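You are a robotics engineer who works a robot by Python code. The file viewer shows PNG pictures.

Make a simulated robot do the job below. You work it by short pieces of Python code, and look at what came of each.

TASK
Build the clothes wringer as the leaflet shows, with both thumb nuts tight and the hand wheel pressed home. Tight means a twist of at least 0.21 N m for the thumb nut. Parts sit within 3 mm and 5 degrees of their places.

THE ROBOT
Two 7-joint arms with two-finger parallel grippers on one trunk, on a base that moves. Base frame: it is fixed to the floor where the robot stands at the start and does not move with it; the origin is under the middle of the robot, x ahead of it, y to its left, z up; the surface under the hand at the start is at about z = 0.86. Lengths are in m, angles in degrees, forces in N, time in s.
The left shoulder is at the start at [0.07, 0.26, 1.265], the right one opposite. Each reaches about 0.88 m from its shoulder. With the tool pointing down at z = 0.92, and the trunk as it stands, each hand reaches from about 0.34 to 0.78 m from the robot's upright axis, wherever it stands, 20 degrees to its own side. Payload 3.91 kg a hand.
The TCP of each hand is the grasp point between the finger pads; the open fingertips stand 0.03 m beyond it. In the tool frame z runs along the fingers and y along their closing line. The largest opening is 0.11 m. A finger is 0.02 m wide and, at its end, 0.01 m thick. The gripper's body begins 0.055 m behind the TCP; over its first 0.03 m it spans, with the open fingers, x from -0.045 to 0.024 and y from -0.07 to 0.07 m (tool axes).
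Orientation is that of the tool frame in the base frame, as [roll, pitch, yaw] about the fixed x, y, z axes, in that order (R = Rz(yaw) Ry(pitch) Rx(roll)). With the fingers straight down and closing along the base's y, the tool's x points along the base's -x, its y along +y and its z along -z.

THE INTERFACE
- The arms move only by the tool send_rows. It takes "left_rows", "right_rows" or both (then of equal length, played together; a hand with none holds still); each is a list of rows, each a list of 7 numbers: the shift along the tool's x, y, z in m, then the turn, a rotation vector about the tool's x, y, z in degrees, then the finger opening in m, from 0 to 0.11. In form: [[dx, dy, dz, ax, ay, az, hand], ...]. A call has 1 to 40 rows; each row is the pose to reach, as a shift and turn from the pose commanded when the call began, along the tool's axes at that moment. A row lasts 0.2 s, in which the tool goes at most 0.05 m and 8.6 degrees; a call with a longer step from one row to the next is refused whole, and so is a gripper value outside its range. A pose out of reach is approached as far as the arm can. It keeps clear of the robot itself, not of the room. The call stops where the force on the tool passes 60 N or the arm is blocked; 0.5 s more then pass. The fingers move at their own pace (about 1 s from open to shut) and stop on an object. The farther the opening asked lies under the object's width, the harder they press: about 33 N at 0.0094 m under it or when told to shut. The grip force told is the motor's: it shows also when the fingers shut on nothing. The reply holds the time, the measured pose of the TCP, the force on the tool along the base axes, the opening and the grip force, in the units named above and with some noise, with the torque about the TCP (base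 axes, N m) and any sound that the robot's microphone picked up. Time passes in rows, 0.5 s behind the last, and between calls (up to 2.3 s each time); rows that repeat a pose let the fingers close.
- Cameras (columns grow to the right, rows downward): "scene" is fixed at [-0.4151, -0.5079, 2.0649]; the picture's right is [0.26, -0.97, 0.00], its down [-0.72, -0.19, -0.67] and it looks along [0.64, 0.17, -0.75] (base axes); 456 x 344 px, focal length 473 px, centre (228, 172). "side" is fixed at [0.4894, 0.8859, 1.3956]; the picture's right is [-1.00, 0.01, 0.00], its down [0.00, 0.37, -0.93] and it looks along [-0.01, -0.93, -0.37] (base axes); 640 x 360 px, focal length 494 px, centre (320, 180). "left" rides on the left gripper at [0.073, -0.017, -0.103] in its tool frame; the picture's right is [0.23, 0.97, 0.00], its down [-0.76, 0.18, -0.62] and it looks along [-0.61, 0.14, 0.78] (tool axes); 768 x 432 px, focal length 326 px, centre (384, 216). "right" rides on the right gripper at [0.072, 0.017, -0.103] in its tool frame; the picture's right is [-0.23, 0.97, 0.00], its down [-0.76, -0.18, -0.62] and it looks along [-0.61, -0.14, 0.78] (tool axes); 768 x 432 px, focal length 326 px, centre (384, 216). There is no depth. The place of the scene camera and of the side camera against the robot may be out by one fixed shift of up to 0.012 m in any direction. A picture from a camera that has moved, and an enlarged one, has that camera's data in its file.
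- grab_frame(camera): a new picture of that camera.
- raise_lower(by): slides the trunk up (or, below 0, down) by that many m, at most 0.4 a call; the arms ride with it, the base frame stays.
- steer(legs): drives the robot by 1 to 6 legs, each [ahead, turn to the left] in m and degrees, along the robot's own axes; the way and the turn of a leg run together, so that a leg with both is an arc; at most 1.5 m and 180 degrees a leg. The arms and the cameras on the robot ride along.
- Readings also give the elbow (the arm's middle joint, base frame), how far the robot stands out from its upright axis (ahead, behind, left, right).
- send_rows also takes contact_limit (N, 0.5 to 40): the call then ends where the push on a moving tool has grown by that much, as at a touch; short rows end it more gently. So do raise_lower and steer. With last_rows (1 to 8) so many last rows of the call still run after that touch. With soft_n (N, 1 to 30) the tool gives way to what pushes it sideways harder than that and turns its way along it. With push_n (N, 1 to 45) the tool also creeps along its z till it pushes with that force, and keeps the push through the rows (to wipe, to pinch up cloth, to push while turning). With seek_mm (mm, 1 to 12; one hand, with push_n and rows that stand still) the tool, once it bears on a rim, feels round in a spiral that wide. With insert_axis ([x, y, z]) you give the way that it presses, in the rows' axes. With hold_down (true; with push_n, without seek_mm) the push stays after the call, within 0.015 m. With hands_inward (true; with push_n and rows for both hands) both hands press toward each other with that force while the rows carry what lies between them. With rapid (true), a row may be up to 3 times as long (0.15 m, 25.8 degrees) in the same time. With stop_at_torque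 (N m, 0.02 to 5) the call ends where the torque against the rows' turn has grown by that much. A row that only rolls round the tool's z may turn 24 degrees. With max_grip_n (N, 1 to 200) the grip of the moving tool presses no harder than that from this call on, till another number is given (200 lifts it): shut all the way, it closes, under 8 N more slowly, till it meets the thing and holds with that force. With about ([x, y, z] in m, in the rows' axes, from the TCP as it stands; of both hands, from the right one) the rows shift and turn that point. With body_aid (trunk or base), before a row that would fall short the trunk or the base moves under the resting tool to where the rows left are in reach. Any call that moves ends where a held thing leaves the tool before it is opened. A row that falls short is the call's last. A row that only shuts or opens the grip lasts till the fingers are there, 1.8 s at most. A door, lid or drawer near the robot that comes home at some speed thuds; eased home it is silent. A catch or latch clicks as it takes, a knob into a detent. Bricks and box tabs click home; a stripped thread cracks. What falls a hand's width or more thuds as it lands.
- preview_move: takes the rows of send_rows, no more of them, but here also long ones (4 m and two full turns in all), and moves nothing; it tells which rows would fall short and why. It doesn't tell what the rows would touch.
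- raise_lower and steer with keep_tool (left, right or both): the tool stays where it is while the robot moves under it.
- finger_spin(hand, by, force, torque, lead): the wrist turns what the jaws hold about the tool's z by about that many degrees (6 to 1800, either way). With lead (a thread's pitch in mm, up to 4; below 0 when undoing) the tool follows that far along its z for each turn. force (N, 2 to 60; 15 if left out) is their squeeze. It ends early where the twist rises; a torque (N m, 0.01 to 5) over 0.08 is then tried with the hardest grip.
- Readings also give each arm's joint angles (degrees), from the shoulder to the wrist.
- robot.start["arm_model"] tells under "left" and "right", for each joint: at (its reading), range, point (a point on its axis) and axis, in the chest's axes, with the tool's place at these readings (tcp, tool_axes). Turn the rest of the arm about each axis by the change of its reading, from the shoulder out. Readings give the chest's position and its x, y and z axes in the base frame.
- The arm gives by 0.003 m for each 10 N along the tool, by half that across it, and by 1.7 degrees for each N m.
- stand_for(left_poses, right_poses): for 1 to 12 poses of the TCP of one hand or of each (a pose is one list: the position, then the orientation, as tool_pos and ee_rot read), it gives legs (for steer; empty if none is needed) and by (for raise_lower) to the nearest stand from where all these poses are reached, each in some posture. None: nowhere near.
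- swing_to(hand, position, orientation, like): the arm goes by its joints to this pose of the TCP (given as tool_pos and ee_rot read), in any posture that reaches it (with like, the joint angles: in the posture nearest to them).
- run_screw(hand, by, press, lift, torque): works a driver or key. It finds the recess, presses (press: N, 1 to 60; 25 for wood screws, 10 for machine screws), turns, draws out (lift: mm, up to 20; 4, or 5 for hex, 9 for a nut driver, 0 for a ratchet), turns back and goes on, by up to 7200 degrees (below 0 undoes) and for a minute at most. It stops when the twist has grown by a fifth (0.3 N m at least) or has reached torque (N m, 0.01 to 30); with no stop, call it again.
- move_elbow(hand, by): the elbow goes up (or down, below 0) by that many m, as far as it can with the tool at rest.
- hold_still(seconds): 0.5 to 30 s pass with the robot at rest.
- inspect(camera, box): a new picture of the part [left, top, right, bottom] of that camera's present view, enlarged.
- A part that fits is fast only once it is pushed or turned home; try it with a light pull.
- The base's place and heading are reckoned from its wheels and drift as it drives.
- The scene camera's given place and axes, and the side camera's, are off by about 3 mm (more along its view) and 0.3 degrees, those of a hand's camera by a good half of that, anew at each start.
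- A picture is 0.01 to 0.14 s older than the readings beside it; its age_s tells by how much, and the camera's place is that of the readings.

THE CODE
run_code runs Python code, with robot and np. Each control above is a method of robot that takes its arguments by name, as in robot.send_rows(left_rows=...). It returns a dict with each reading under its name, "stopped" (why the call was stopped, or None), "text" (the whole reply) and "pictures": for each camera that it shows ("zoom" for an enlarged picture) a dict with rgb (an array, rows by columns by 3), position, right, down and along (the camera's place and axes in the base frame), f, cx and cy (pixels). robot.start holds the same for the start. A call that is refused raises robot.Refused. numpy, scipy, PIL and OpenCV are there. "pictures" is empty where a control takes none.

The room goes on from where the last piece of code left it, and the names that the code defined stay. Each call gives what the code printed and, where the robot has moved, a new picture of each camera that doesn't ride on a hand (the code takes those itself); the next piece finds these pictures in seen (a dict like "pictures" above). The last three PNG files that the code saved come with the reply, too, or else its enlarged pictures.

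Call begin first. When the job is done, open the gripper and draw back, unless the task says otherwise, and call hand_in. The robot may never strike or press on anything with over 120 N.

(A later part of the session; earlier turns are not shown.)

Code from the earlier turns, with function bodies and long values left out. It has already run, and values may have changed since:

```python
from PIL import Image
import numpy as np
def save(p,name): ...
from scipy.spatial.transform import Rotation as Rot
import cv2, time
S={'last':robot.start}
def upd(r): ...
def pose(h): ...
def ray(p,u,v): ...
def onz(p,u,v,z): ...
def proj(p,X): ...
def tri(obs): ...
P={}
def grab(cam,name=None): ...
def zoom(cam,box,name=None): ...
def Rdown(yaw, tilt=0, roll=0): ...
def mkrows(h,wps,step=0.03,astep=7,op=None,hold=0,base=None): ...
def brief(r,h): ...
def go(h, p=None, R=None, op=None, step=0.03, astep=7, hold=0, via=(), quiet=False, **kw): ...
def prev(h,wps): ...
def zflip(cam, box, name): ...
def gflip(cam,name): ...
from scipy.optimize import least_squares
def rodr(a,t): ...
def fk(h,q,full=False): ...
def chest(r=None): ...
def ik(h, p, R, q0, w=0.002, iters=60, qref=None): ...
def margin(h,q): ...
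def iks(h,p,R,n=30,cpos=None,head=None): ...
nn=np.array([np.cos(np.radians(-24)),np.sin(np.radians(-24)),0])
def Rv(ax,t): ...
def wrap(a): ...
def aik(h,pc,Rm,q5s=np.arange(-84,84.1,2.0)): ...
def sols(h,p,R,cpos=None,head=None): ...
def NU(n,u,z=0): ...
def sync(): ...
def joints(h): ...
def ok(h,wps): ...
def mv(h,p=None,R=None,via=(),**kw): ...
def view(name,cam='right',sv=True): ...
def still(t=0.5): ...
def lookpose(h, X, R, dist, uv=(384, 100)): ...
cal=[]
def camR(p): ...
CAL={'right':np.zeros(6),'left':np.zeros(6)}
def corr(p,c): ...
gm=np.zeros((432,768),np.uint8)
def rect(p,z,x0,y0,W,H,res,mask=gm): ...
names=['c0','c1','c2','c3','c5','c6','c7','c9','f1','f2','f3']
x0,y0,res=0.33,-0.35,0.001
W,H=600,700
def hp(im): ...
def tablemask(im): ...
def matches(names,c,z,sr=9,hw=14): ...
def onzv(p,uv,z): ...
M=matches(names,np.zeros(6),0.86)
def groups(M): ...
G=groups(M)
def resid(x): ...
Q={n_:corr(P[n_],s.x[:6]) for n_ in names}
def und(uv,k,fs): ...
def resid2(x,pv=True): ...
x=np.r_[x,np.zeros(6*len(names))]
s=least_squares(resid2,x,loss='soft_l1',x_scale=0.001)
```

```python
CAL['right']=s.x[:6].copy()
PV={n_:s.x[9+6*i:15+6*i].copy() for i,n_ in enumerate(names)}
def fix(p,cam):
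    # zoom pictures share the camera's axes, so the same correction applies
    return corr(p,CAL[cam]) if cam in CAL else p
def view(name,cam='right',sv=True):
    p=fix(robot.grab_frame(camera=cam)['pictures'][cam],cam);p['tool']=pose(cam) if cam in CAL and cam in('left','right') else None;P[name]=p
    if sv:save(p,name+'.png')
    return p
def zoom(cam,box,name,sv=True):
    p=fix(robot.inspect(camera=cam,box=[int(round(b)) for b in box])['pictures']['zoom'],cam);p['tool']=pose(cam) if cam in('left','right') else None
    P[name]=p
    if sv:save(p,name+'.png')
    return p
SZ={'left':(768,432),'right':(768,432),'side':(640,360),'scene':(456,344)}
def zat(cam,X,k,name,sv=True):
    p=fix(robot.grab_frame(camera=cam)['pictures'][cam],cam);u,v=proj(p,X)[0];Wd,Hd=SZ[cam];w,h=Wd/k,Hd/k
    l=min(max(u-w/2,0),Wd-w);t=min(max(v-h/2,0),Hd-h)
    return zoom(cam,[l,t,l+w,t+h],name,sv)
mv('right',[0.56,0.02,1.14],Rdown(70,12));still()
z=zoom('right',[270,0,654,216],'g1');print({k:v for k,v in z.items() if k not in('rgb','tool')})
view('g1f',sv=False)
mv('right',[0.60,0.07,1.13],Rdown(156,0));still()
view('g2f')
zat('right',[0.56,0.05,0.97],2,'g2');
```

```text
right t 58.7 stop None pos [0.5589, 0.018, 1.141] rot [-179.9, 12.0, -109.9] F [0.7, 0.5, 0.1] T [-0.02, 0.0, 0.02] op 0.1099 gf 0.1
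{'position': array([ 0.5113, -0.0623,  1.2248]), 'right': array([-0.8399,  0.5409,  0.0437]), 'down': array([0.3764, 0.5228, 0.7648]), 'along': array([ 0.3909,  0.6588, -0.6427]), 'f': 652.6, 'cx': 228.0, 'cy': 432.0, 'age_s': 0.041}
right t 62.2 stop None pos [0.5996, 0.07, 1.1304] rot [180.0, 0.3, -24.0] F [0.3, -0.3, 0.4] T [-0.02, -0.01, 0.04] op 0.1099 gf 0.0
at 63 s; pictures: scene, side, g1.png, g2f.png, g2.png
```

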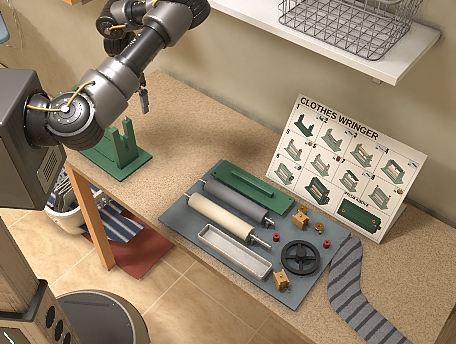

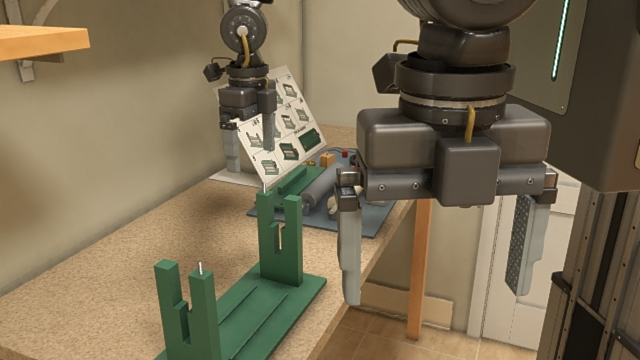

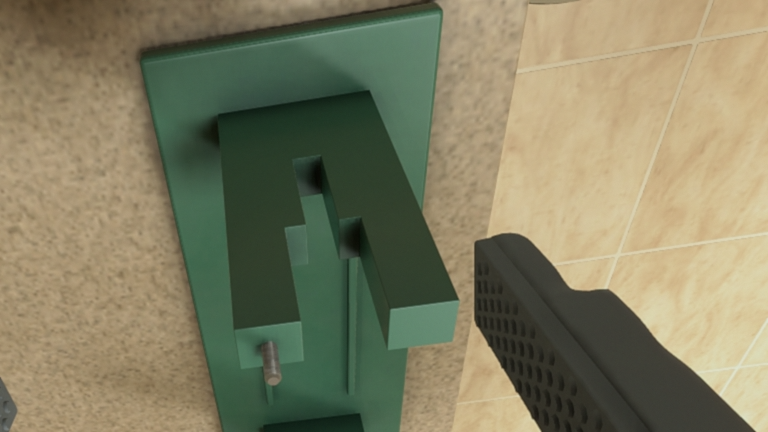

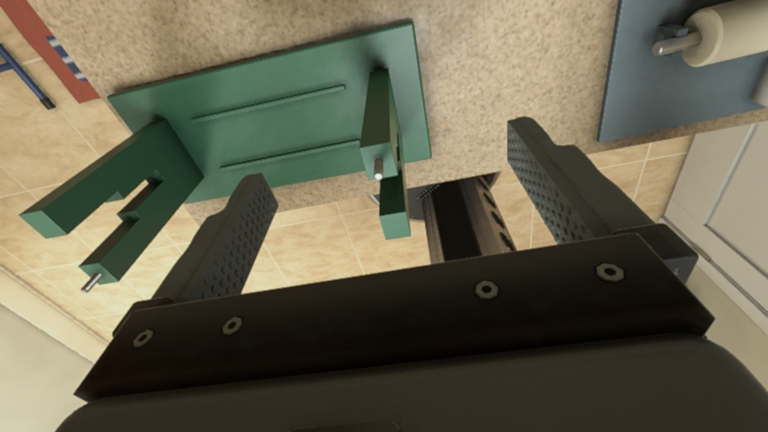

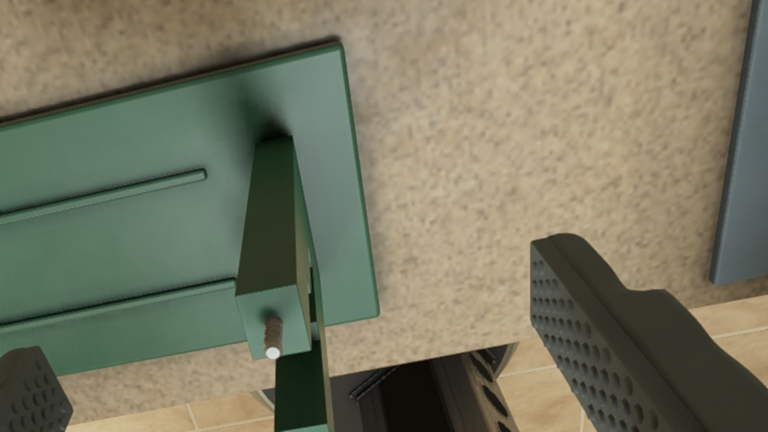

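```python
for n_ in ['f1','f2','f3','f4']+['c%d'%i for i in(0,1,2,3,5,6,7,9)]:
    if not P[n_].get('fixed'):P[n_]=corr(P[n_],CAL['right']);P[n_]['fixed']=True
FP=dict(cx=0.62,cy=0.17,yaw=-21,BL=0.17,BW=0.07,zb=0.872,ai=0.11,ao=0.13,UW=0.04,zt=1.03,w1=0.016,w2=0.008,z1=0.98,z2=0.93,as_=0.12,bs=0.028,zs=1.05,RL=0.08,rb=0.03,zr=0.875)
def FW(b,a,z,F=None):
    F=F or FP;c,s_=np.cos(np.radians(F['yaw'])),np.sin(np.radians(F['yaw']))
    return np.array([F['cx']+c*b-s_*a,F['cy']+s_*b+c*a,z])
def FL(X,F=None):
    F=F or FP;c,s_=np.cos(np.radians(F['yaw'])),np.sin(np.radians(F['yaw']));d=np.array(X)[:2]-[F['cx'],F['cy']]
    return np.array([c*d[0]+s_*d[1],-s_*d[0]+c*d[1],X[2]])
OBS={'g1':[('BW,-BL,zb',143,60),('-BW,-BL,zb',441,10),('UW,-ao,zb',219,114),('-UW,-ao,zb',369,91),('UW,-ao,zt',234,329),('w1,-ao,zt',301,321),('UW,-ai,zt',241,368),('w1,-ai,zt',303,360),('-w1,-ao,zt',390,309),('-UW,-ao,zt',458,300),('-UW,-ai,zt',453,341),('-w1,-ai,zt',388,349),('w1,-ao,z1',285,227),('w2,-ao,z1',304,224),('-w2,-ao,z1',340,220),('-w1,-ao,z1',360,217),('w2,-ao,z2',293,159),('-w2,-ao,z2',321,155),('bs,-as_,zs',274,380)],
'g2':[('BW,-BL,zb',341,46),('-BW,-BL,zb',379,316),('UW,-ai,zb',257,144),('UW,-ao,zb',292,136),('UW,-ai,zt',236,296),('UW,-ao,zt',296,285),('w1,-ai,zt',253,360),('w1,-ao,zt',311,349),('bs,-as_,zs',273,353),('rb,-RL,zr',205,174)],
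'g2f':[('BW,BL,zb',108,97),('UW,ai,zb',163,118),('-UW,ai,zb',204,176),('UW,ai,zt',43,209),('UW,ao,zt',21,215),('w1,ai,zt',67,233),('w1,ao,zt',46,238),('-bs,as_,zs',86,290),('rb,RL,zr',194,119),('-rb,RL,zr',222,167)],
'f4':[('UW,ai,zb',240,71),('-UW,ai,zb',272,138),('UW,ai,zt',155,140),('UW,ao,zt',132,147),('w1,ai,zt',175,170),('w1,ao,zt',153,176),('bs,-as_,zs',543,88),('rb,RL,zr',271,73),('rb,-RL,zr',434,36),('-rb,RL,zr',293,128),('-rb,-RL,zr',440,97),('-bs,as_,zs',189,232)],
'f3':[('UW,ai,zb',392,178),('-UW,ai,zb',452,171),('BW,BL,zb',372,208),('-BW,BL,zb',477,198),('rb,RL,zr',395,157),('-rb,RL,zr',445,152)]}
def fitmodel(F0,OBS,W_,free=None,verbose=True):
    ks=free or list(F0)
    def res(x):
        F=dict(F0);F.update(zip(ks,x));e=[]
        for n_,L in OBS.items():
            for ex,u,v in L:e+=list(proj(P[n_],W_(*eval(ex,{},F),F))[0]-[u,v])
        return np.array(e)
    s=least_squares(res,[F0[k] for k in ks],loss='soft_l1',x_scale=[1 if 'yaw' in k else 0.003 for k in ks])
    F=dict(F0);F.update(zip(ks,map(float,s.x)))
    if verbose:print({k:round(F[k],4) for k in ks},'rms px',res(s.x).std().round(2),'max',np.abs(res(s.x)).max().round(1))
    return F
FP=fitmodel(FP,OBS,FW)
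def frame_edges(F):
    g=type('o',(),F);E=[]
    def poly(pts,close=True):
        for i in range(len(pts)-(0 if close else 1)):E.append((pts[i],pts[(i+1)%len(pts)]))
    poly([(g.BW,g.BL,g.zb),(g.BW,-g.BL,g.zb),(-g.BW,-g.BL,g.zb),(-g.BW,g.BL,g.zb)])
    prof=[(g.UW,g.zb),(g.UW,g.zt),(g.w1,g.zt),(g.w1,g.z1),(g.w2,g.z1),(g.w2,g.z2)];prof=prof+[(-b,z) for b,z in prof[::-1]]
    for sg in(1,-1):
        for a in(g.ai,g.ao):poly([(b,sg*a,z) for b,z in prof])
        for b,z in prof:E.append(((b,sg*g.ai,z),(b,sg*g.ao,z)))
        E.append(((-sg*g.bs,sg*g.as_,g.zt),(-sg*g.bs,sg*g.as_,g.zs)))
        E.append(((sg*g.rb,g.RL,g.zr),(sg*g.rb,-g.RL,g.zr)))
    return [(FW(*a,F),FW(*b,F)) for a,b in E]
def overlay(n_,edges=(),pts=(),name=None,k=1,col=(255,0,0),box=None):
    p=P[n_];im=np.asarray(p['rgb']).copy()
    if k!=1:im=cv2.resize(im,None,fx=k,fy=k,interpolation=cv2.INTER_CUBIC)
    for a,b in edges:
        if min((a-p['position'])@p['along'],(b-p['position'])@p['along'])<0.02:continue
        q=(proj(p,np.array([a,b]))*k-0.5)*16
        if np.abs(q).max()>1e6:continue
        cv2.line(im,tuple(q[0].astype(int)),tuple(q[1].astype(int)),col,1,cv2.LINE_AA,4)
    for X in pts:
        q=proj(p,X)[0]*k-0.5;cv2.drawMarker(im,tuple(np.round(q).astype(int)),(0,255,255),cv2.MARKER_CROSS,11,1)
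    if box is not None:im=im[int(box[1]*k):int(box[3]*k),int(box[0]*k):int(box[2]*k)]
    Image.fromarray(im).save((name or n_+'o')+'.png')
overlay('g1',frame_edges(FP));overlay('f4',frame_edges(FP),k=2,box=[100,0,600,260])
```

```text
{'cx': 0.6095, 'cy': 0.2167, 'yaw': -24.9842, 'BL': 0.169, 'BW': 0.0735, 'zb': 0.8733, 'ai': 0.1186, 'ao': 0.1378, 'UW': 0.0395, 'zt': 1.0455, 'w1': 0.0158, 'w2': 0.0069, 'z1': 0.9857, 'z2': 0.9312, 'as_': 0.1279, 'bs': 0.0277, 'zs': 1.0633, 'RL': 0.0886, 'rb': 0.0314, 'zr': 0.8765} rms px 1.04 max 4.2
at 63 s; pictures: g1o.png, f4o.png
```

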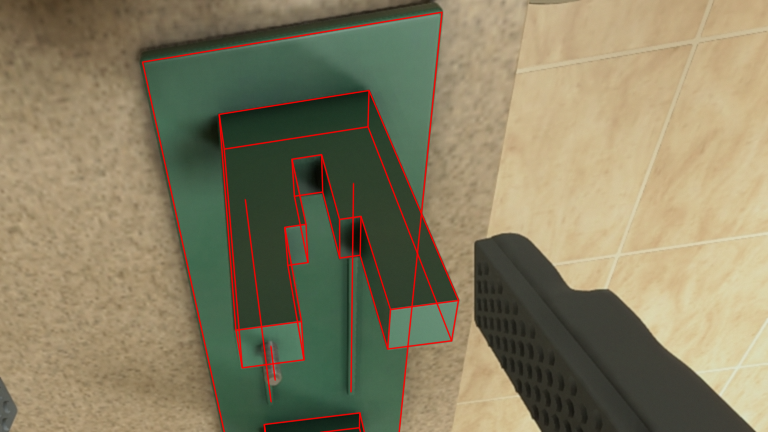

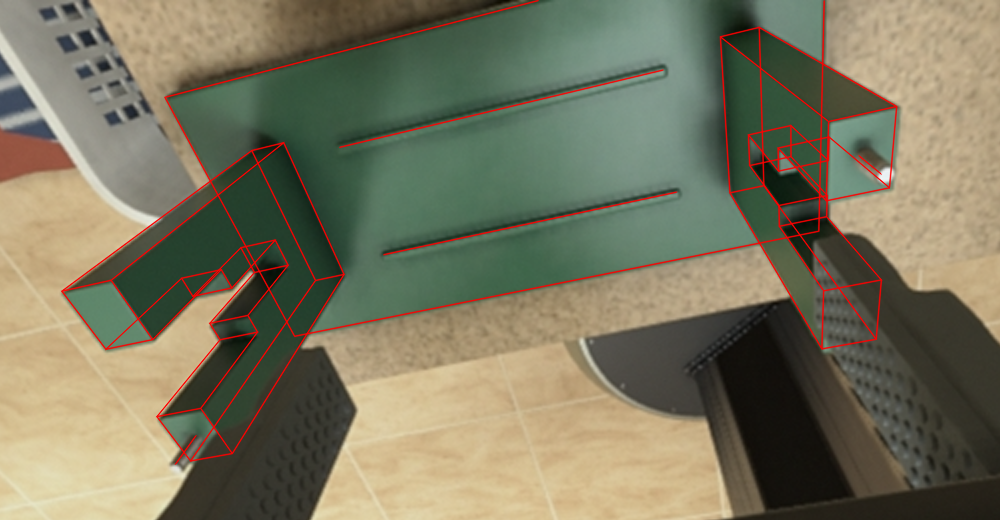

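```python
mv('right',[0.45,-0.33,1.10],Rdown(156,-10),via=[([0.58,-0.05,1.13],None)]);still();print(joints('right'),S['last']['right_elbow'])
view('m2')
mv('right',[0.36,-0.33,1.04],Rdown(156,0));still();print(joints('right'),S['last']['right_elbow'])
view('m3')
```

```text
PREVIEW: right hand would fall short: row 7, 8, 9, 10 (row 7: joint 3, 5 at its end (1 is at the shoulder); short by 0.015 m and 0.0 degrees; another posture of the arm reaches the last pose; with body_aid the robot looks for a place from which the rows are in reach)
Traceback (most recent call last):
  File "code29", line 2, in <module>
    mv('right',[0.45,-0.33,1.10],Rdown(156,-10),via=[([0.58,-0.05,1.13],None)]);still();print(joints('right'),S['last']['right_elbow'])
    ~~^^^^^^^^^^^^^^^^^^^^^^^^^^^^^^^^^^^^^^^^^^^^^^^^^^^^^^^^^^^^^^^^^^^^^^^^^
  File "code22", line 8, in mv
    if not ok(h,list(via)+[(p,R)]): raise RuntimeError('out of reach')
                                    ^^^^^^^^^^^^^^^^^^^^^^^^^^^^^^^^^^
RuntimeError: out of reach
at 63 s; pictures: scene, side
```

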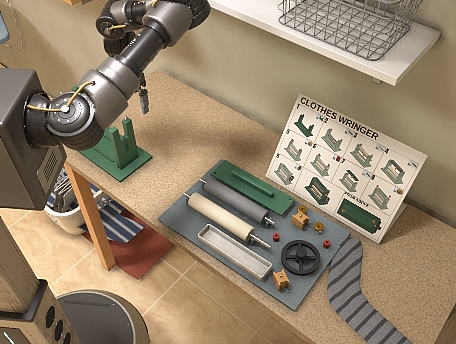

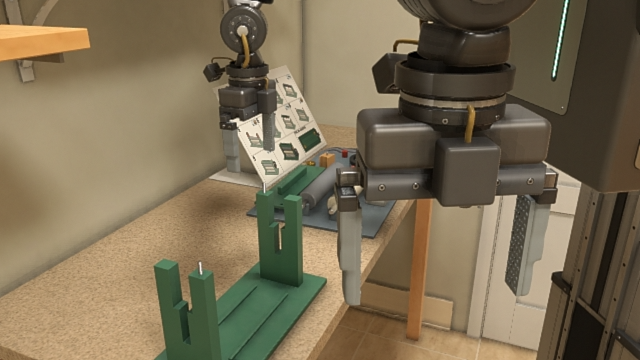

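```python
for z in(1.05,1.0,0.98):
  for tgt in[(0.45,-0.33),(0.30,-0.35),(0.40,-0.55),(0.243,-0.479)]:
    print(z,tgt,ok('right',[([0.58,-0.08,1.13],None),([0.56,-0.15,z],None),([*tgt,z],None)]))
for p in[(0.56,-0.15,1.0),(0.5,-0.25,1.0),(0.4,-0.3,1.0),(0.3,-0.35,1.0)]:
    o=sols('right',p,Rdown(156));o=o[o[:,3]<-30];o=o[np.argsort(o[:,5])];print(p);print(np.round(o[::max(1,len(o)//7),:8]).astype(int))
```

```text
1.05 (0.45, -0.33) True
1.05 (0.3, -0.35) True
1.05 (0.4, -0.55) True
1.05 (0.243, -0.479) True
1.0 (0.45, -0.33) True
1.0 (0.3, -0.35) True
1.0 (0.4, -0.55) True
1.0 (0.243, -0.479) True
0.98 (0.45, -0.33) True
0.98 (0.3, -0.35) True
0.98 (0.4, -0.55) True
0.98 (0.243, -0.479) True
(0.56, -0.15, 1.0)
[[   0   54   71  -67  114  -84  -15  -16]
 [   4   62   72  -78  114  -80  -14  -16]
 [   8   71   72  -90  115  -76  -13  -15]
 [  12   80   72 -101  115  -72  -12  -15]
 [  16   88   71 -112  115  -68  -11  -14]
 [  20   95   70 -122  116  -64  -10  -13]
 [  16  101   68 -131  116  -60   -9  -13]
 [   8  106   66 -139  116  -56   -9  -12]
 [   1  110   64 -146  116  -52   -8  -11]]
(0.5, -0.25, 1.0)
[[  14   11   88  -34  114  -70  -11  -33]
 [  16   51   89  -75  115  -68  -11  -33]
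 [  13  108   88 -134  115  -66  -10  -33]
 [   9  -57  138  -30  117    6   -3  -17]
 [   8  -58  139  -31  117    8   -3  -16]
 [   7  -59  140  -32  117   10   -3  -16]
 [   6  -60  141  -33  117   12   -3  -15]
 [   5  -61  142  -34  117   14   -3  -15]
 [   3  -62  144  -35  117   16   -3  -14]
 [   2  -63  145  -36  117   18   -4  -14]
 [   1  -64  146  -37  117   20   -4  -13]
 [   0  -65  147  -38  117   22   -4  -13]]
(0.4, -0.3, 1.0)
[[   0  118  113 -129  119  -84  -16  -48]
 [  16   92  107 -118  120  -68  -13  -46]
 [  23   53  104  -92  121  -52  -11  -44]
 [  23   12  107  -65  121  -36   -9  -42]
 [  22  -16  112  -51  122  -20   -8  -39]
 [  22  -35  120  -47  122   -4   -8  -36]
 [  17  -49  127  -47  122   12   -8  -33]
 [   4  -62  134  -50  121   28   -8  -31]]
(0.3, -0.35, 1.0)
[[   0  107  130 -116  117  -84  -15  -68]
 [  18   89  125 -116  118  -66  -12  -66]
 [  25   68  120 -112  119  -48   -9  -63]
 [  25   43  116 -104  119  -30   -7  -59]
 [  24   14  114  -92  120  -12   -6  -56]
 [  24  -16  115  -79  120    6   -6  -52]
 [  24  -42  118  -69  120   24   -6  -49]
 [   1  -65  123  -65  119   42   -8  -45]]
at 63 s; pictures: scene, side
```

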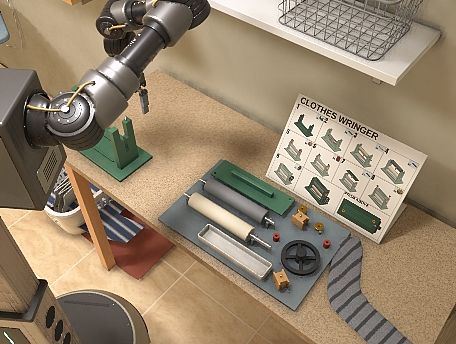

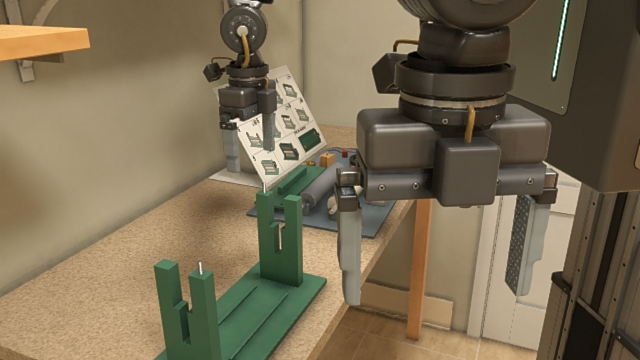

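```python
mv('right',[0.46,-0.33,1.05],via=[([0.58,-0.08,1.13],None),([0.56,-0.15,1.05],None)]);still();print(joints('right'),S['last']['right_elbow'])
view('m2')
mv('right',[0.34,-0.34,1.02],Rdown(156,0));still();print(joints('right'),S['last']['right_elbow'])
view('m3');
```

```text
right t 66.6 stop None pos [0.4595, -0.3303, 1.0479] rot [180.0, -0.1, -24.0] F [0.3, -0.7, 0.2] T [0.02, 0.03, -0.01] op 0.1099 gf 0.1
[  91.4  102.  -104.   111.2  -78.3   -5.   -47.6] [0.2371, -0.3831, 1.3652]
right t 68.6 stop None pos [0.3381, -0.3392, 1.0186] rot [179.9, -0.2, -24.0] F [-0.2, -0.6, -0.4] T [0.02, -0.06, 0.01] op 0.1099 gf 0.0
[  79.8  117.9 -108.1  120.6  -63.9   -9.3  -56.6] [0.1291, -0.3683, 1.3915]
at 69 s; pictures: scene, side, m2.png, m3.png
```

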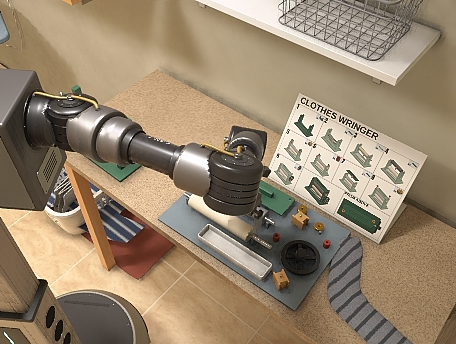

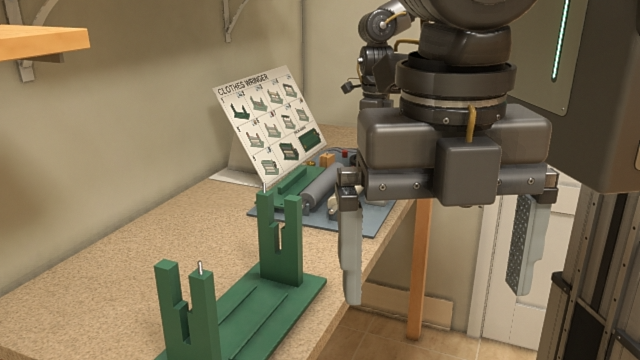

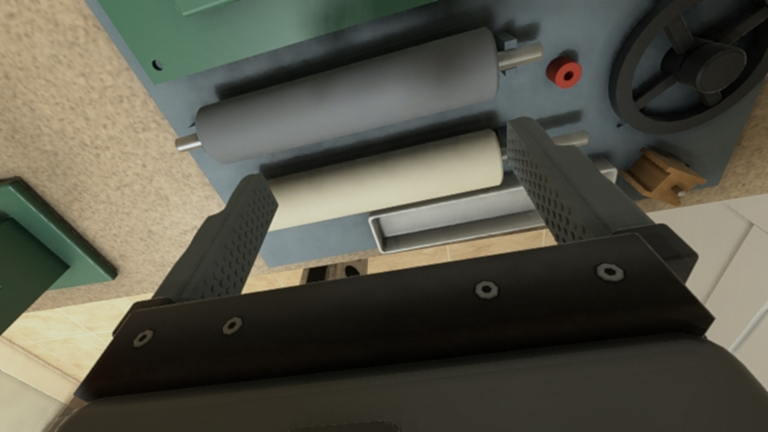

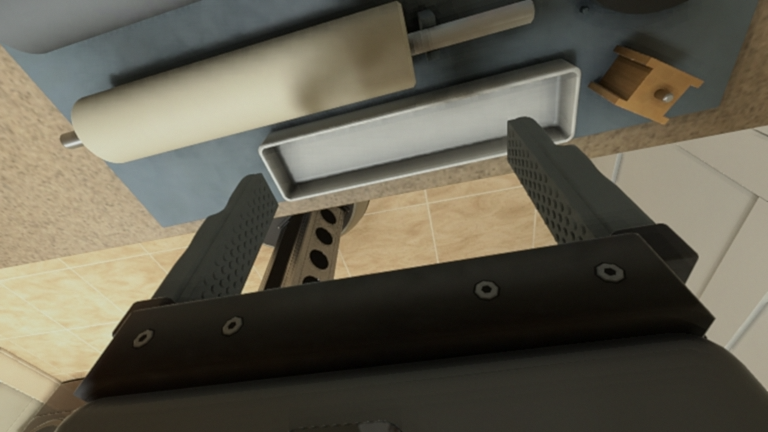

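```python
zoom('right',[390,0,582,108],'m3a');zoom('right',[560,30,752,138],'m3b')
mv('right',[0.29,-0.42,1.02],Rdown(68,5));still();print(joints('right'),S['last']['right_elbow'])
view('m4');
```

```text
right t 72.2 stop None pos [0.2891, -0.4195, 1.0199] rot [-179.9, 5.0, -112.1] F [0.3, 0.3, 0.6] T [0.05, 0.03, 0.01] op 0.1099 gf 0.1
[  86.   125.8 -109.3  101.8  -66.8    2.7    6.7] [0.0849, -0.3563, 1.3763]
at 73 s; pictures: scene, side, m3a.png, m3b.png, m4.png
```

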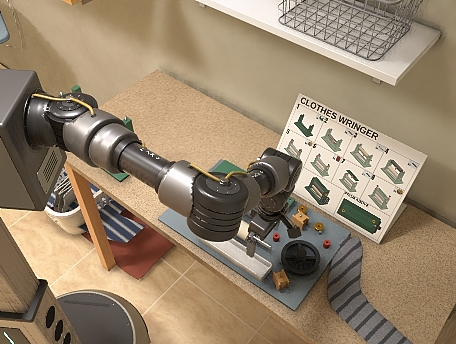

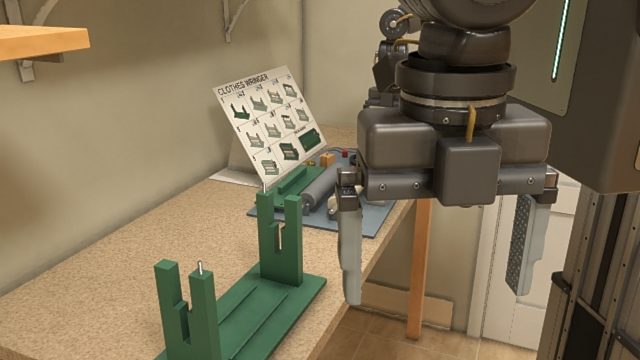

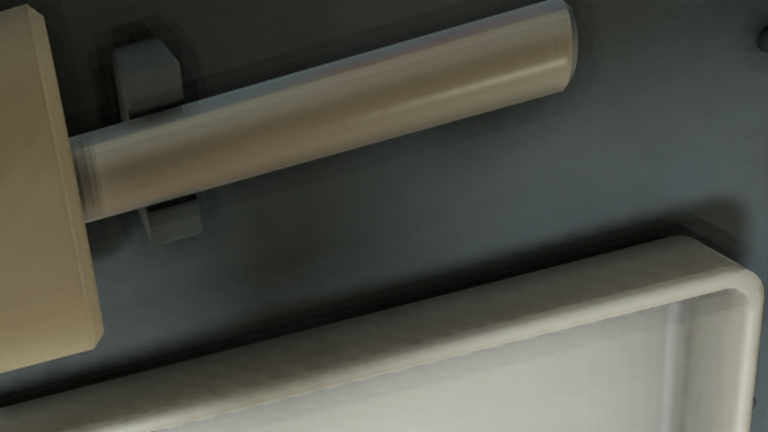

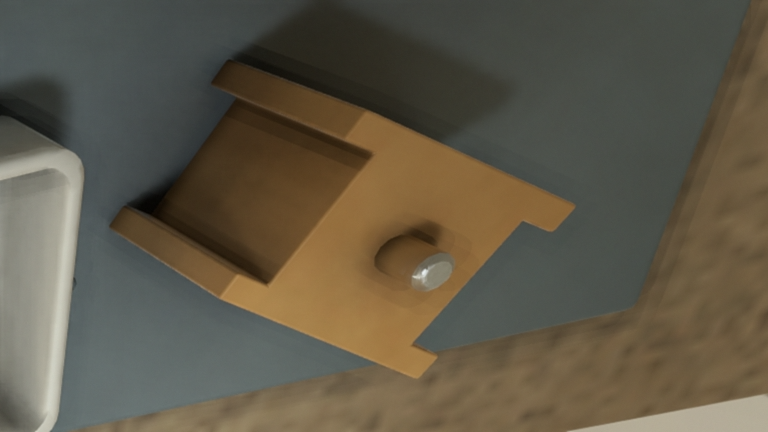

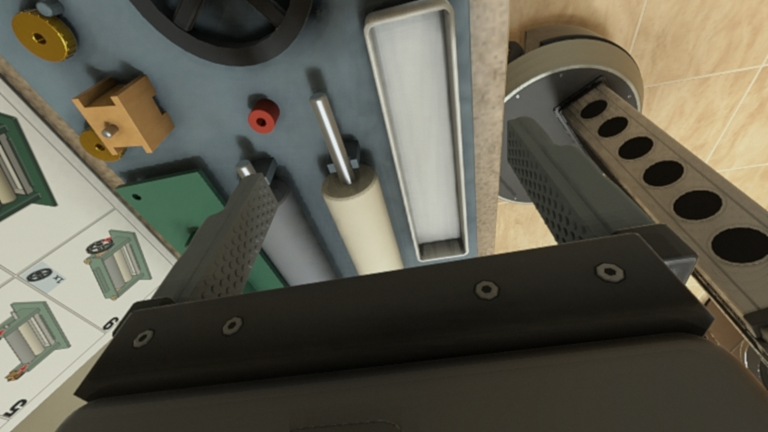

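```python
TP=dict(cx=0.3,cy=-0.35,yaw=-22,L=0.11,W=0.028,zt=0.89)
OT={'m3':[('W,L,zt',258,146),('W,-L,zt',581,66),('-W,-L,zt',576,140),('-W,L,zt',288,201)],
'm4':[('W,-L,zt',364,24),('-W,-L,zt',453,3),('-W,L,zt',469,257),('W,L,zt',416,263)],
'm2':[('W,L,zt',368,217),('-W,L,zt',380,253),('W,-L,zt',617,168)]}
TP=fitmodel(TP,OT,FW)
def rectE(F,W,L,z):
    c=[FW(W,L,z,F),FW(W,-L,z,F),FW(-W,-L,z,F),FW(-W,L,z,F)];return [(c[i],c[(i+1)%4]) for i in range(4)]
E=rectE(TP,TP['W'],TP['L'],TP['zt'])+rectE(TP,TP['W'],TP['L'],0.865)
overlay('m3',E,k=2,box=[230,30,620,230]);overlay('m4',E,k=2,box=[300,0,560,290]);overlay('m3a',E)
```

```text
{'cx': 0.2983, 'cy': -0.3372, 'yaw': -22.9269, 'L': 0.1149, 'W': 0.0264, 'zt': 0.8969} rms px 1.0 max 2.7
at 73 s; pictures: m3o.png, m4o.png, m3ao.png
```

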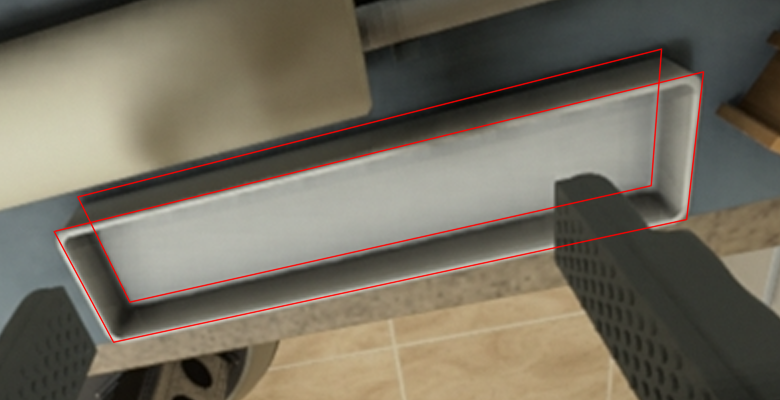

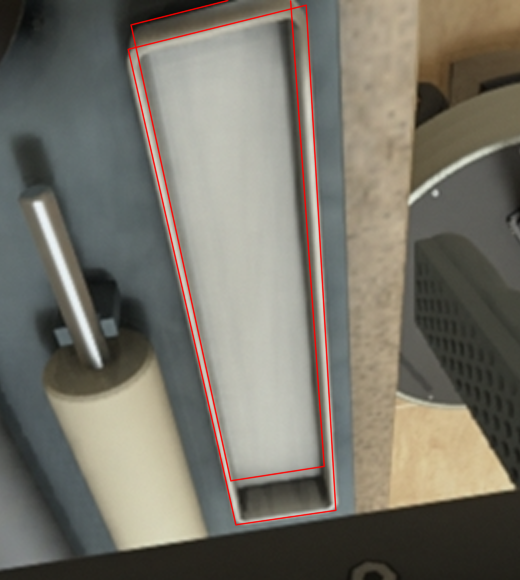

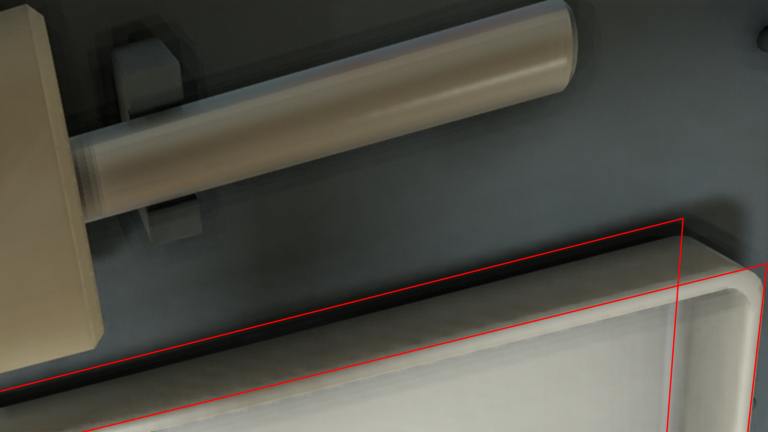

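```python
from scipy.ndimage import map_coordinates, gaussian_filter
def edge_search(p,X,Tn,rng_,thr=4):
    # X: Nx3 points, Tn: Nx3 tangents -> found pixel, normal, strength
    if '_f' not in p:p['_f']=gaussian_filter(np.asarray(p['rgb']).astype(np.float32),(0.7,0.7,0))
    im=p['_f'];uv=proj(p,X);t=proj(p,X+Tn*1e-4)-uv;t/=np.linalg.norm(t,axis=1,keepdims=True)+1e-12;nr=np.c_[-t[:,1],t[:,0]]
    ds=np.arange(-rng_-1,rng_+1.01,0.5);pr=0
    for off in(-1.5,0,1.5):
        q=uv[:,None,:]+nr[:,None,:]*ds[None,:,None]+t[:,None,:]*off-0.5
        pr=pr+np.stack([map_coordinates(im[...,c],[q[...,1],q[...,0]],order=1,mode='nearest') for c in range(3)],-1)/3
    g=np.linalg.norm(pr[:,2:]-pr[:,:-2],axis=-1);d2=ds[1:-1]
    gw=g*np.exp(-0.5*(d2/(rng_*0.9))**2)
    j=gw.argmax(1);good=(j>0)&(j<len(d2)-1);j=np.clip(j,1,len(d2)-2);i=np.arange(len(j))
    den=g[i,j-1]-2*g[i,j]+g[i,j+1];sub=np.clip(0.5*(g[i,j-1]-g[i,j+1])/np.where(den<-1e-6,den,-1e9),-1,1)*0.5
    Hh,Ww=im.shape[:2]
    good&=(g[i,j]>thr)&(uv[:,0]>3)&(uv[:,0]<Ww-3)&(uv[:,1]>3)&(uv[:,1]<Hh-3)&(((X-p['position'])@p['along'])>0.02)
    return uv+nr*(d2[j]+sub)[:,None],nr,good
def fullpx(p,uv):return (uv-[p['cx'],p['cy']])/p['f']*326.3+[384,216]
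def edgefit(F0,views,fun,free,ranges=(5,3,2),mask=None,verbose=True,prior=None):
    # fun(F,p,name)->(X,T,vis)
    F=dict(F0)
    for rg_ in ranges:
        D=[]
        for n_ in views:
            p=P[n_];X,Tn,vis=fun(F,p,n_);k=max(1,p['f']/326.3)**0.7
            f,nr,good=edge_search(p,X,Tn,rg_*k);good&=vis
            if mask is not None:
                q=np.clip(np.round(fullpx(p,proj(p,X))).astype(int),0,[767,431]);good&=mask[q[:,1],q[:,0]]==0
            D.append((n_,f[good],nr[good],good,k))
        def res(x):
            Fx=dict(F);Fx.update(zip(free,x))
            e=[((proj(P[n_],fun(Fx,P[n_],n_,False)[0][g])-f)*nr).sum(1)/k for n_,f,nr,g,k in D if g.any()]
            if prior:e.append(np.array([(Fx[k]-F0[k])/sg_ for k,sg_ in prior.items()]))
            return np.concatenate(e)
        s=least_squares(res,[F[k] for k in free],loss='cauchy',f_scale=0.5,x_scale=[1 if k.startswith(('yaw','pit','rol')) else 0.003 for k in free])
        F.update(zip(free,map(float,s.x)))
    e=res(s.x)
    if verbose:print({k:round(F[k],4) for k in free},'n',len(e),'inl',int((np.abs(e)<0.7).sum()),'med',np.median(np.abs(e)).round(2))
    S['D']=D
    return F
def showfit(n_,F,fun,k=1,box=None,name=None):
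    p=P[n_];X,Tn,vis=fun(F,p,n_);im=np.asarray(p['rgb']).copy()
    if k!=1:im=cv2.resize(im,None,fx=k,fy=k,interpolation=cv2.INTER_CUBIC)
    vis=vis&(((X-p['position'])@p['along'])>0.02)
    for q in proj(p,X[vis])*k-0.5:
        if abs(q).max()<5000:cv2.circle(im,tuple(np.round(q*16).astype(int)),14,(255,0,0),-1,cv2.LINE_AA,4)
    if box is not None:im=im[int(box[1]*k):int(box[3]*k),int(box[0]*k):int(box[2]*k)]
    Image.fromarray(im).save((name or n_+'o')+'.png')
def cyl_curves(c,ax,r,s0,s1,o,ns=20,nc=24,caps=(1,1)):
    # silhouette lines and end circles of a cylinder; o camera position
    ax=ax/np.linalg.norm(ax);v=o-c;h=v@ax;v=v-h*ax;d=np.linalg.norm(v);e1=v/d;e2=np.cross(ax,e1)
    al=np.arccos(min(r/d,1));X=[];T=[];V=[]
    for sg in(1,-1):
        ss=np.linspace(s0,s1,ns+2)[1:-1];X.append(c+np.outer(ss,ax)+r*(np.cos(al)*e1+sg*np.sin(al)*e2));T.append(np.tile(ax,(ns,1)));V.append(np.ones(ns,bool))
    th=np.linspace(-np.pi,np.pi,nc,endpoint=False)+0.05
    for s_,face,use in((s0,h<s0,caps[0]),(s1,h>s1,caps[1])):
        if not use:continue
        X.append(c+s_*ax+r*(np.outer(np.cos(th),e1)+np.outer(np.sin(th),e2)));T.append(-np.outer(np.sin(th),e1)+np.outer(np.cos(th),e2));V.append(face|(np.abs(th)<al))
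    return np.vstack(X),np.vstack(T),np.concatenate(V)
def hit_cyl(o,X,c,ax,r,s0,s1,n=60):
    t=np.linspace(0.3,0.995,n)[None,:,None];Q=o+(X[:,None,:]-o)*t-c;h=Q@ax;rr=np.linalg.norm(Q-h[...,None]*ax,axis=-1)
    return ((rr<r*0.97)&(h>s0)&(h<s1)).any(1)
def roller_fun(F,p,n_=None,vis=True):
    y=np.radians(F['yaw']);pt=np.radians(F.get('pitch',0));ax=np.array([-np.sin(y)*np.cos(pt),np.cos(y)*np.cos(pt),np.sin(pt)]);c=np.array([F['cx'],F['cy'],F['cz']]);o=p['position']
    A=cyl_curves(c,ax,F['R'],-F['L'],F['L'],o,30,30)
    B=cyl_curves(c,ax,F['r'],F['L'],F['aL'],o,5,14,(0,1));C=cyl_curves(c,ax,F['r'],-F['aR'],-F['L'],o,8,14,(1,0))
    X=np.vstack([A[0],B[0],C[0]]);T=np.vstack([A[1],B[1],C[1]]);V=np.r_[A[2],B[2],C[2]]
    if vis:
        n0=len(A[0]);V[n0:]&=~hit_cyl(o,X[n0:],c,ax,F['R'],-F['L'],F['L'],200)
    return X,T,V
print('cream shaft ends',tri([(P['m3'],533,11),(P['m4'],319,97),(P['m2'],588,138)]),tri([(P['m3'],62,142),(P['c2'],326,207),(P['c5'],518,102)]))
print('grey shaft ends',tri([(P['m2'],541,50),(P['m4'],244,166)]),tri([(P['m2'],178,146),(P['c2'],387,194),(P['c5'],448,49),(P['c9'],320,31)]))
```

```text
cream shaft ends (array([ 0.3277, -0.4383,  0.903 ]), [0.0002, 0.0007, 0.0007]) (array([ 0.4555, -0.1369,  0.9029]), [0.0016, 0.001, 0.0021])
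grey shaft ends (array([ 0.4137, -0.4314,  0.9021]), [0.001, 0.001]) (array([ 0.524 , -0.1664,  0.9008]), [0.002, 0.0012, 0.0018, 0.0018])
at 73 s; pictures: none, as the robot has not moved
```

```python
CR=dict(cx=0.3995,cy=-0.2690,cz=0.902,yaw=-23,R=0.024,L=0.115,r=0.006,aL=0.143,aR=0.184)
GR=dict(cx=0.4688,cy=-0.299,cz=0.902,yaw=-22.6,R=0.024,L=0.115,r=0.006,aL=0.144,aR=0.144)
fr=list(CR)
CR=edgefit(CR,['m2','m3','m4','m3a','c2','c5'],roller_fun,fr,(6,4,2,2),gm)
GR=edgefit(GR,['m2','m3','m4','c2','c5','c9'],roller_fun,fr,(6,4,2,2),gm)
showfit('m3',CR,roller_fun,2,[40,0,560,200]);showfit('m2',GR,roller_fun,2,[150,0,600,200])
print(FL([CR['cx'],CR['cy'],0],TP))
```

```text
{'cx': 0.3977, 'cy': -0.2705, 'cz': 0.9006, 'yaw': -22.6588, 'R': 0.024, 'L': 0.1107, 'r': 0.006, 'aL': 0.1445, 'aR': 0.1811} n 388 inl 236 med 0.37
{'cx': 0.4679, 'cy': -0.2995, 'cz': 0.8993, 'yaw': -22.6137, 'R': 0.0241, 'L': 0.1132, 'r': 0.0021, 'aL': 0.1458, 'aR': 0.1453} n 279 inl 151 med 0.56
[0.0656 0.1001 0.    ]
at 73 s; pictures: m3o.png, m2o.png
```

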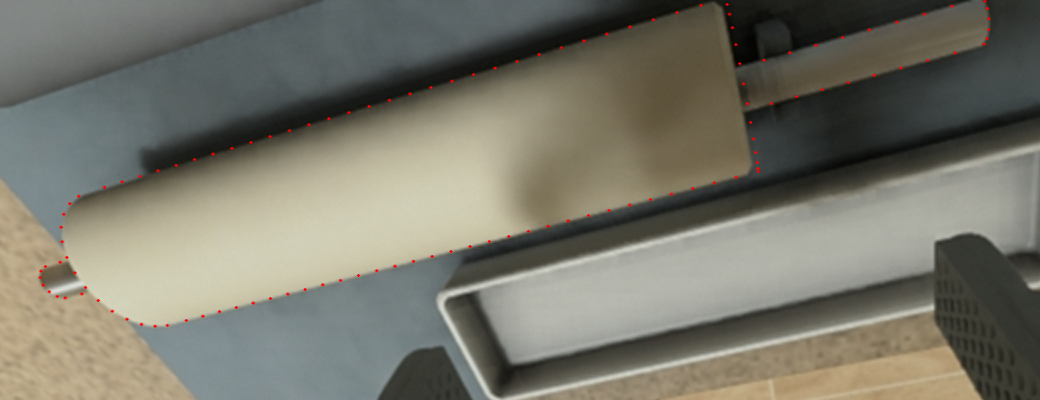

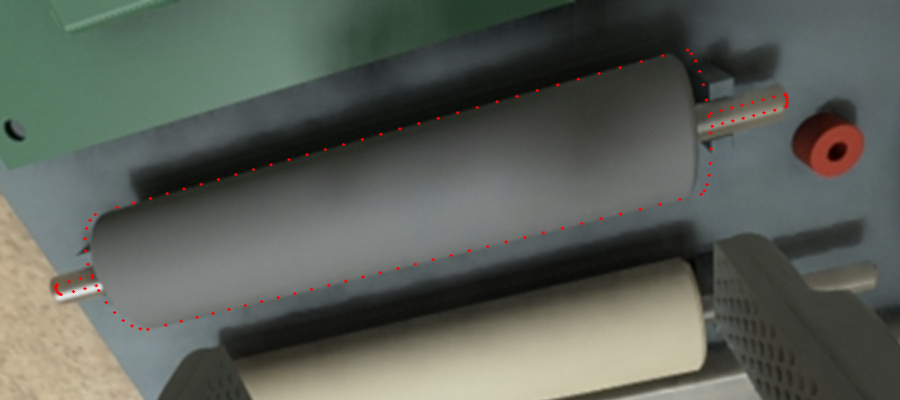

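```python
GR.update(L=0.109,r=0.006);CR.update(L=0.109,r=0.006)
f2=['cx','cy','cz','yaw','L','aL','aR']
CR=edgefit(CR,['m2','m3','m4','m3a','c2','c5'],roller_fun,f2,(3,2,2),gm)
GR=edgefit(GR,['m2','m3','m4','c2','c5','c9'],roller_fun,f2,(3,2,2),gm)
z=zoom('side',[280,130,600,310],'z1')
pl,Rl=pose('left')
def TL(h,x,y,z_):
    p,R=pose(h);return p+R.apply([x,y,z_])
E=[]
for sg in(1,-1):
    for x in(-0.01,0.01):
        for y in(0.055,0.065):E.append((TL('left',x,sg*y,0.03),TL('left',x,sg*y,-0.055)))
    for zz in(0.03,0,-0.055):
        c=[TL('left',x,sg*y,zz) for x,y in((-.01,.055),(.01,.055),(.01,.065),(-.01,.065))];E+=[(c[i],c[(i+1)%4]) for i in range(4)]
overlay('z1',E,k=2)
```

```text
{'cx': 0.398, 'cy': -0.2698, 'cz': 0.9006, 'yaw': -22.6563, 'L': 0.1099, 'aL': 0.1437, 'aR': 0.1819} n 405 inl 252 med 0.34
{'cx': 0.4683, 'cy': -0.2989, 'cz': 0.9001, 'yaw': -22.5485, 'L': 0.1098, 'aL': 0.1449, 'aR': 0.1437} n 306 inl 175 med 0.58
at 73 s; pictures: z1.png, z1o.png
```

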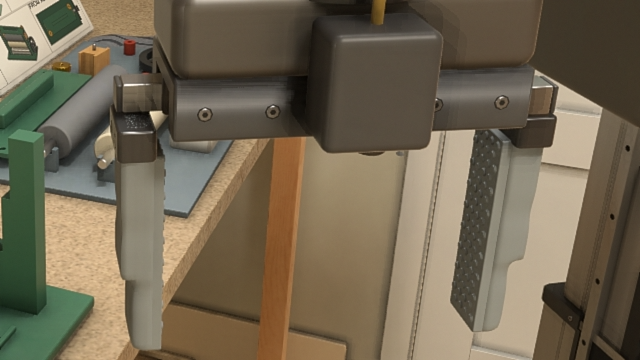

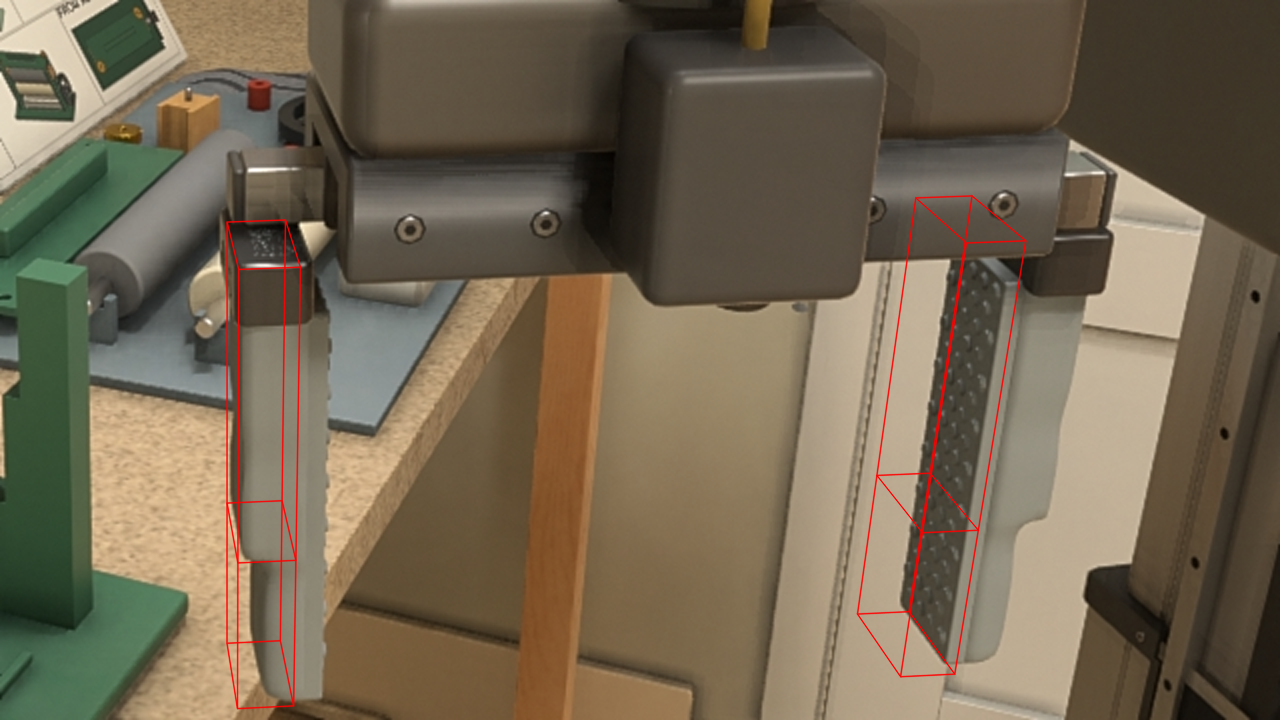

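```python
def RF(F):
    return Rot.from_euler('z',F['yaw'],degrees=True)*Rot.from_euler('xy',[F.get('pitch',0),F.get('roll',0)],degrees=True)
def L2W(Q,F):return RF(F).apply(Q)+[F['cx'],F['cy'],F.get('cz',0)]
def W2L(X,F):return RF(F).inv().apply(np.array(X)-[F['cx'],F['cy'],F.get('cz',0)])
def hit_boxes(o,Q,boxes,eps=0.0004):
    d=Q-o;hit=np.zeros(len(Q),bool);d=np.where(np.abs(d)<1e-9,1e-9,d)
    for lo,hi in boxes:
        lo=np.array(lo)+eps;hi=np.array(hi)-eps
        t1=(lo-o)/d;t2=(hi-o)/d;tn=np.minimum(t1,t2).max(1);tf=np.maximum(t1,t2).min(1)
        hit|=(tn<tf)&(tn<1)&(tf>0)
    return hit
def segs2pts(segs):
    Q=[];T=[]
    for a,b,n in segs:
        a=np.array(a,float);b=np.array(b,float);t=np.linspace(0,1,n+2)[1:-1,None];Q.append(a+(b-a)*t);T.append(np.tile((b-a)/np.linalg.norm(b-a),(n,1)))
    return np.vstack(Q),np.vstack(T)
def bx(b0,b1,a0,a1,z0,z1):return ((min(b0,b1),min(a0,a1),min(z0,z1)),(max(b0,b1),max(a0,a1),max(z0,z1)))
EXTRA=[]   # occluding boxes in frame axes (parts put in)
def frame_boxes(F):
    g=type('o',(),F);B=[bx(-g.BW,g.BW,-g.BL,g.BL,0.86,g.zb)]
    for sa in(1,-1):
        B.append(bx(-g.UW,g.UW,sa*g.ai,sa*g.ao,g.zb-0.002,g.z2))
        for sb in(1,-1):B+=[bx(sb*g.w2,sb*g.UW,sa*g.ai,sa*g.ao,g.zb,g.z1),bx(sb*g.w1,sb*g.UW,sa*g.ai,sa*g.ao,g.zb,g.zt)]
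    return B
def frame_fun(F,p,n_=None,vis=True):
    g=type('o',(),F);sg_=[]
    prof=[(g.UW,g.zb),(g.UW,g.zt),(g.w1,g.zt),(g.w1,g.z1),(g.w2,g.z1),(g.w2,g.z2)];prof=prof+[(-b,z) for b,z in prof[::-1]]
    ns=[16,6,8,2,6,3,6,2,8,6,16,8]
    for sa in(1,-1):
        for a in(g.ai,g.ao):
            for i in range(12):sg_.append(((prof[i][0],sa*a,prof[i][1]),(prof[(i+1)%12][0],sa*a,prof[(i+1)%12][1]),ns[i]))
        for b,z in prof:sg_.append(((b,sa*g.ai,z),(b,sa*g.ao,z),5 if z>1.0 else 3))
    Q,T=segs2pts(sg_);X=L2W(Q,F);T=RF(F).apply(T)
    V=~hit_boxes(W2L(p['position'],F),Q,frame_boxes(F)+EXTRA) if vis else None
    return X,T,V
FP0=dict(FP)
FP=edgefit(FP,['g1','g2','g2f','f1','f2','f3','f4'],frame_fun,['cx','cy','yaw','zb','ai','ao','UW','zt','w1','w2','z1','z2'],(3,2,2),gm)
FP['cz']=0.0
for n_ in['g1','g2f','f1','f2','f3','f4']:
    F=edgefit(FP,[n_],frame_fun,['cx','cy','cz','yaw'],(3,2),gm)
```

```text
{'cx': 0.6091, 'cy': 0.2174, 'yaw': -25.0157, 'zb': 0.8728, 'ai': 0.1187, 'ao': 0.1383, 'UW': 0.0401, 'zt': 1.0455, 'w1': 0.0158, 'w2': 0.0069, 'z1': 0.986, 'z2': 0.9312} n 1274 inl 827 med 0.46
{'cx': 0.61, 'cy': 0.2171, 'cz': -0.0, 'yaw': -25.042} n 156 inl 147 med 0.19
{'cx': 0.6094, 'cy': 0.2174, 'cz': 0.0002, 'yaw': -25.0394} n 310 inl 286 med 0.23
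{'cx': 0.608, 'cy': 0.2164, 'cz': 0.0004, 'yaw': -24.973} n 152 inl 141 med 0.17
{'cx': 0.6088, 'cy': 0.2174, 'cz': -0.0003, 'yaw': -25.0023} n 183 inl 167 med 0.19
{'cx': 0.6113, 'cy': 0.2173, 'cz': -0.0005, 'yaw': -24.105} n 102 inl 87 med 0.18
{'cx': 0.6085, 'cy': 0.2168, 'cz': 0.0005, 'yaw': -24.9485} n 249 inl 236 med 0.21
at 73 s; pictures: none, as the robot has not moved
```

```python
FP.update(cx=0.6091,cy=0.2172,yaw=-25.0,zb=0.8728,zt=1.0455,ai=0.1185,ao=0.1383,UW=0.04)
z=zoom('side',[90,170,410,350],'s1',False)
z=zoom('side',[215,175,375,265],'s2',False)
z=zoom('side',[110,250,270,340],'s3',False)
def camfit(names,fun,F,c0,ranges=(12,6,3,2),sig=(0.4,0.015)):
    c=np.array(c0,float)
    for rg_ in ranges:
        D=[]
        for n_ in names:
            p=corr(P[n_],c);X,T,V=fun(F,p,n_);f,nr,g=edge_search(p,X,T,rg_);g&=V;D.append((n_,X[g],f[g],nr[g]))
        def res(x):return np.concatenate([((proj(corr(P[n_],x),X)-f)*nr).sum(1) for n_,X,f,nr in D]+[x[:3]/np.radians(sig[0]),x[3:]/sig[1]])
        c=least_squares(res,c,loss='cauchy',x_scale=0.001).x
    e=res(c);print(np.degrees(c[:3]),c[3:]*1000,len(e),(np.abs(e)<1).sum(),np.median(np.abs(e)))
    return c
showfit('s1',FP,frame_fun,2)
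```

```text
at 73 s; pictures: s1o.png
```

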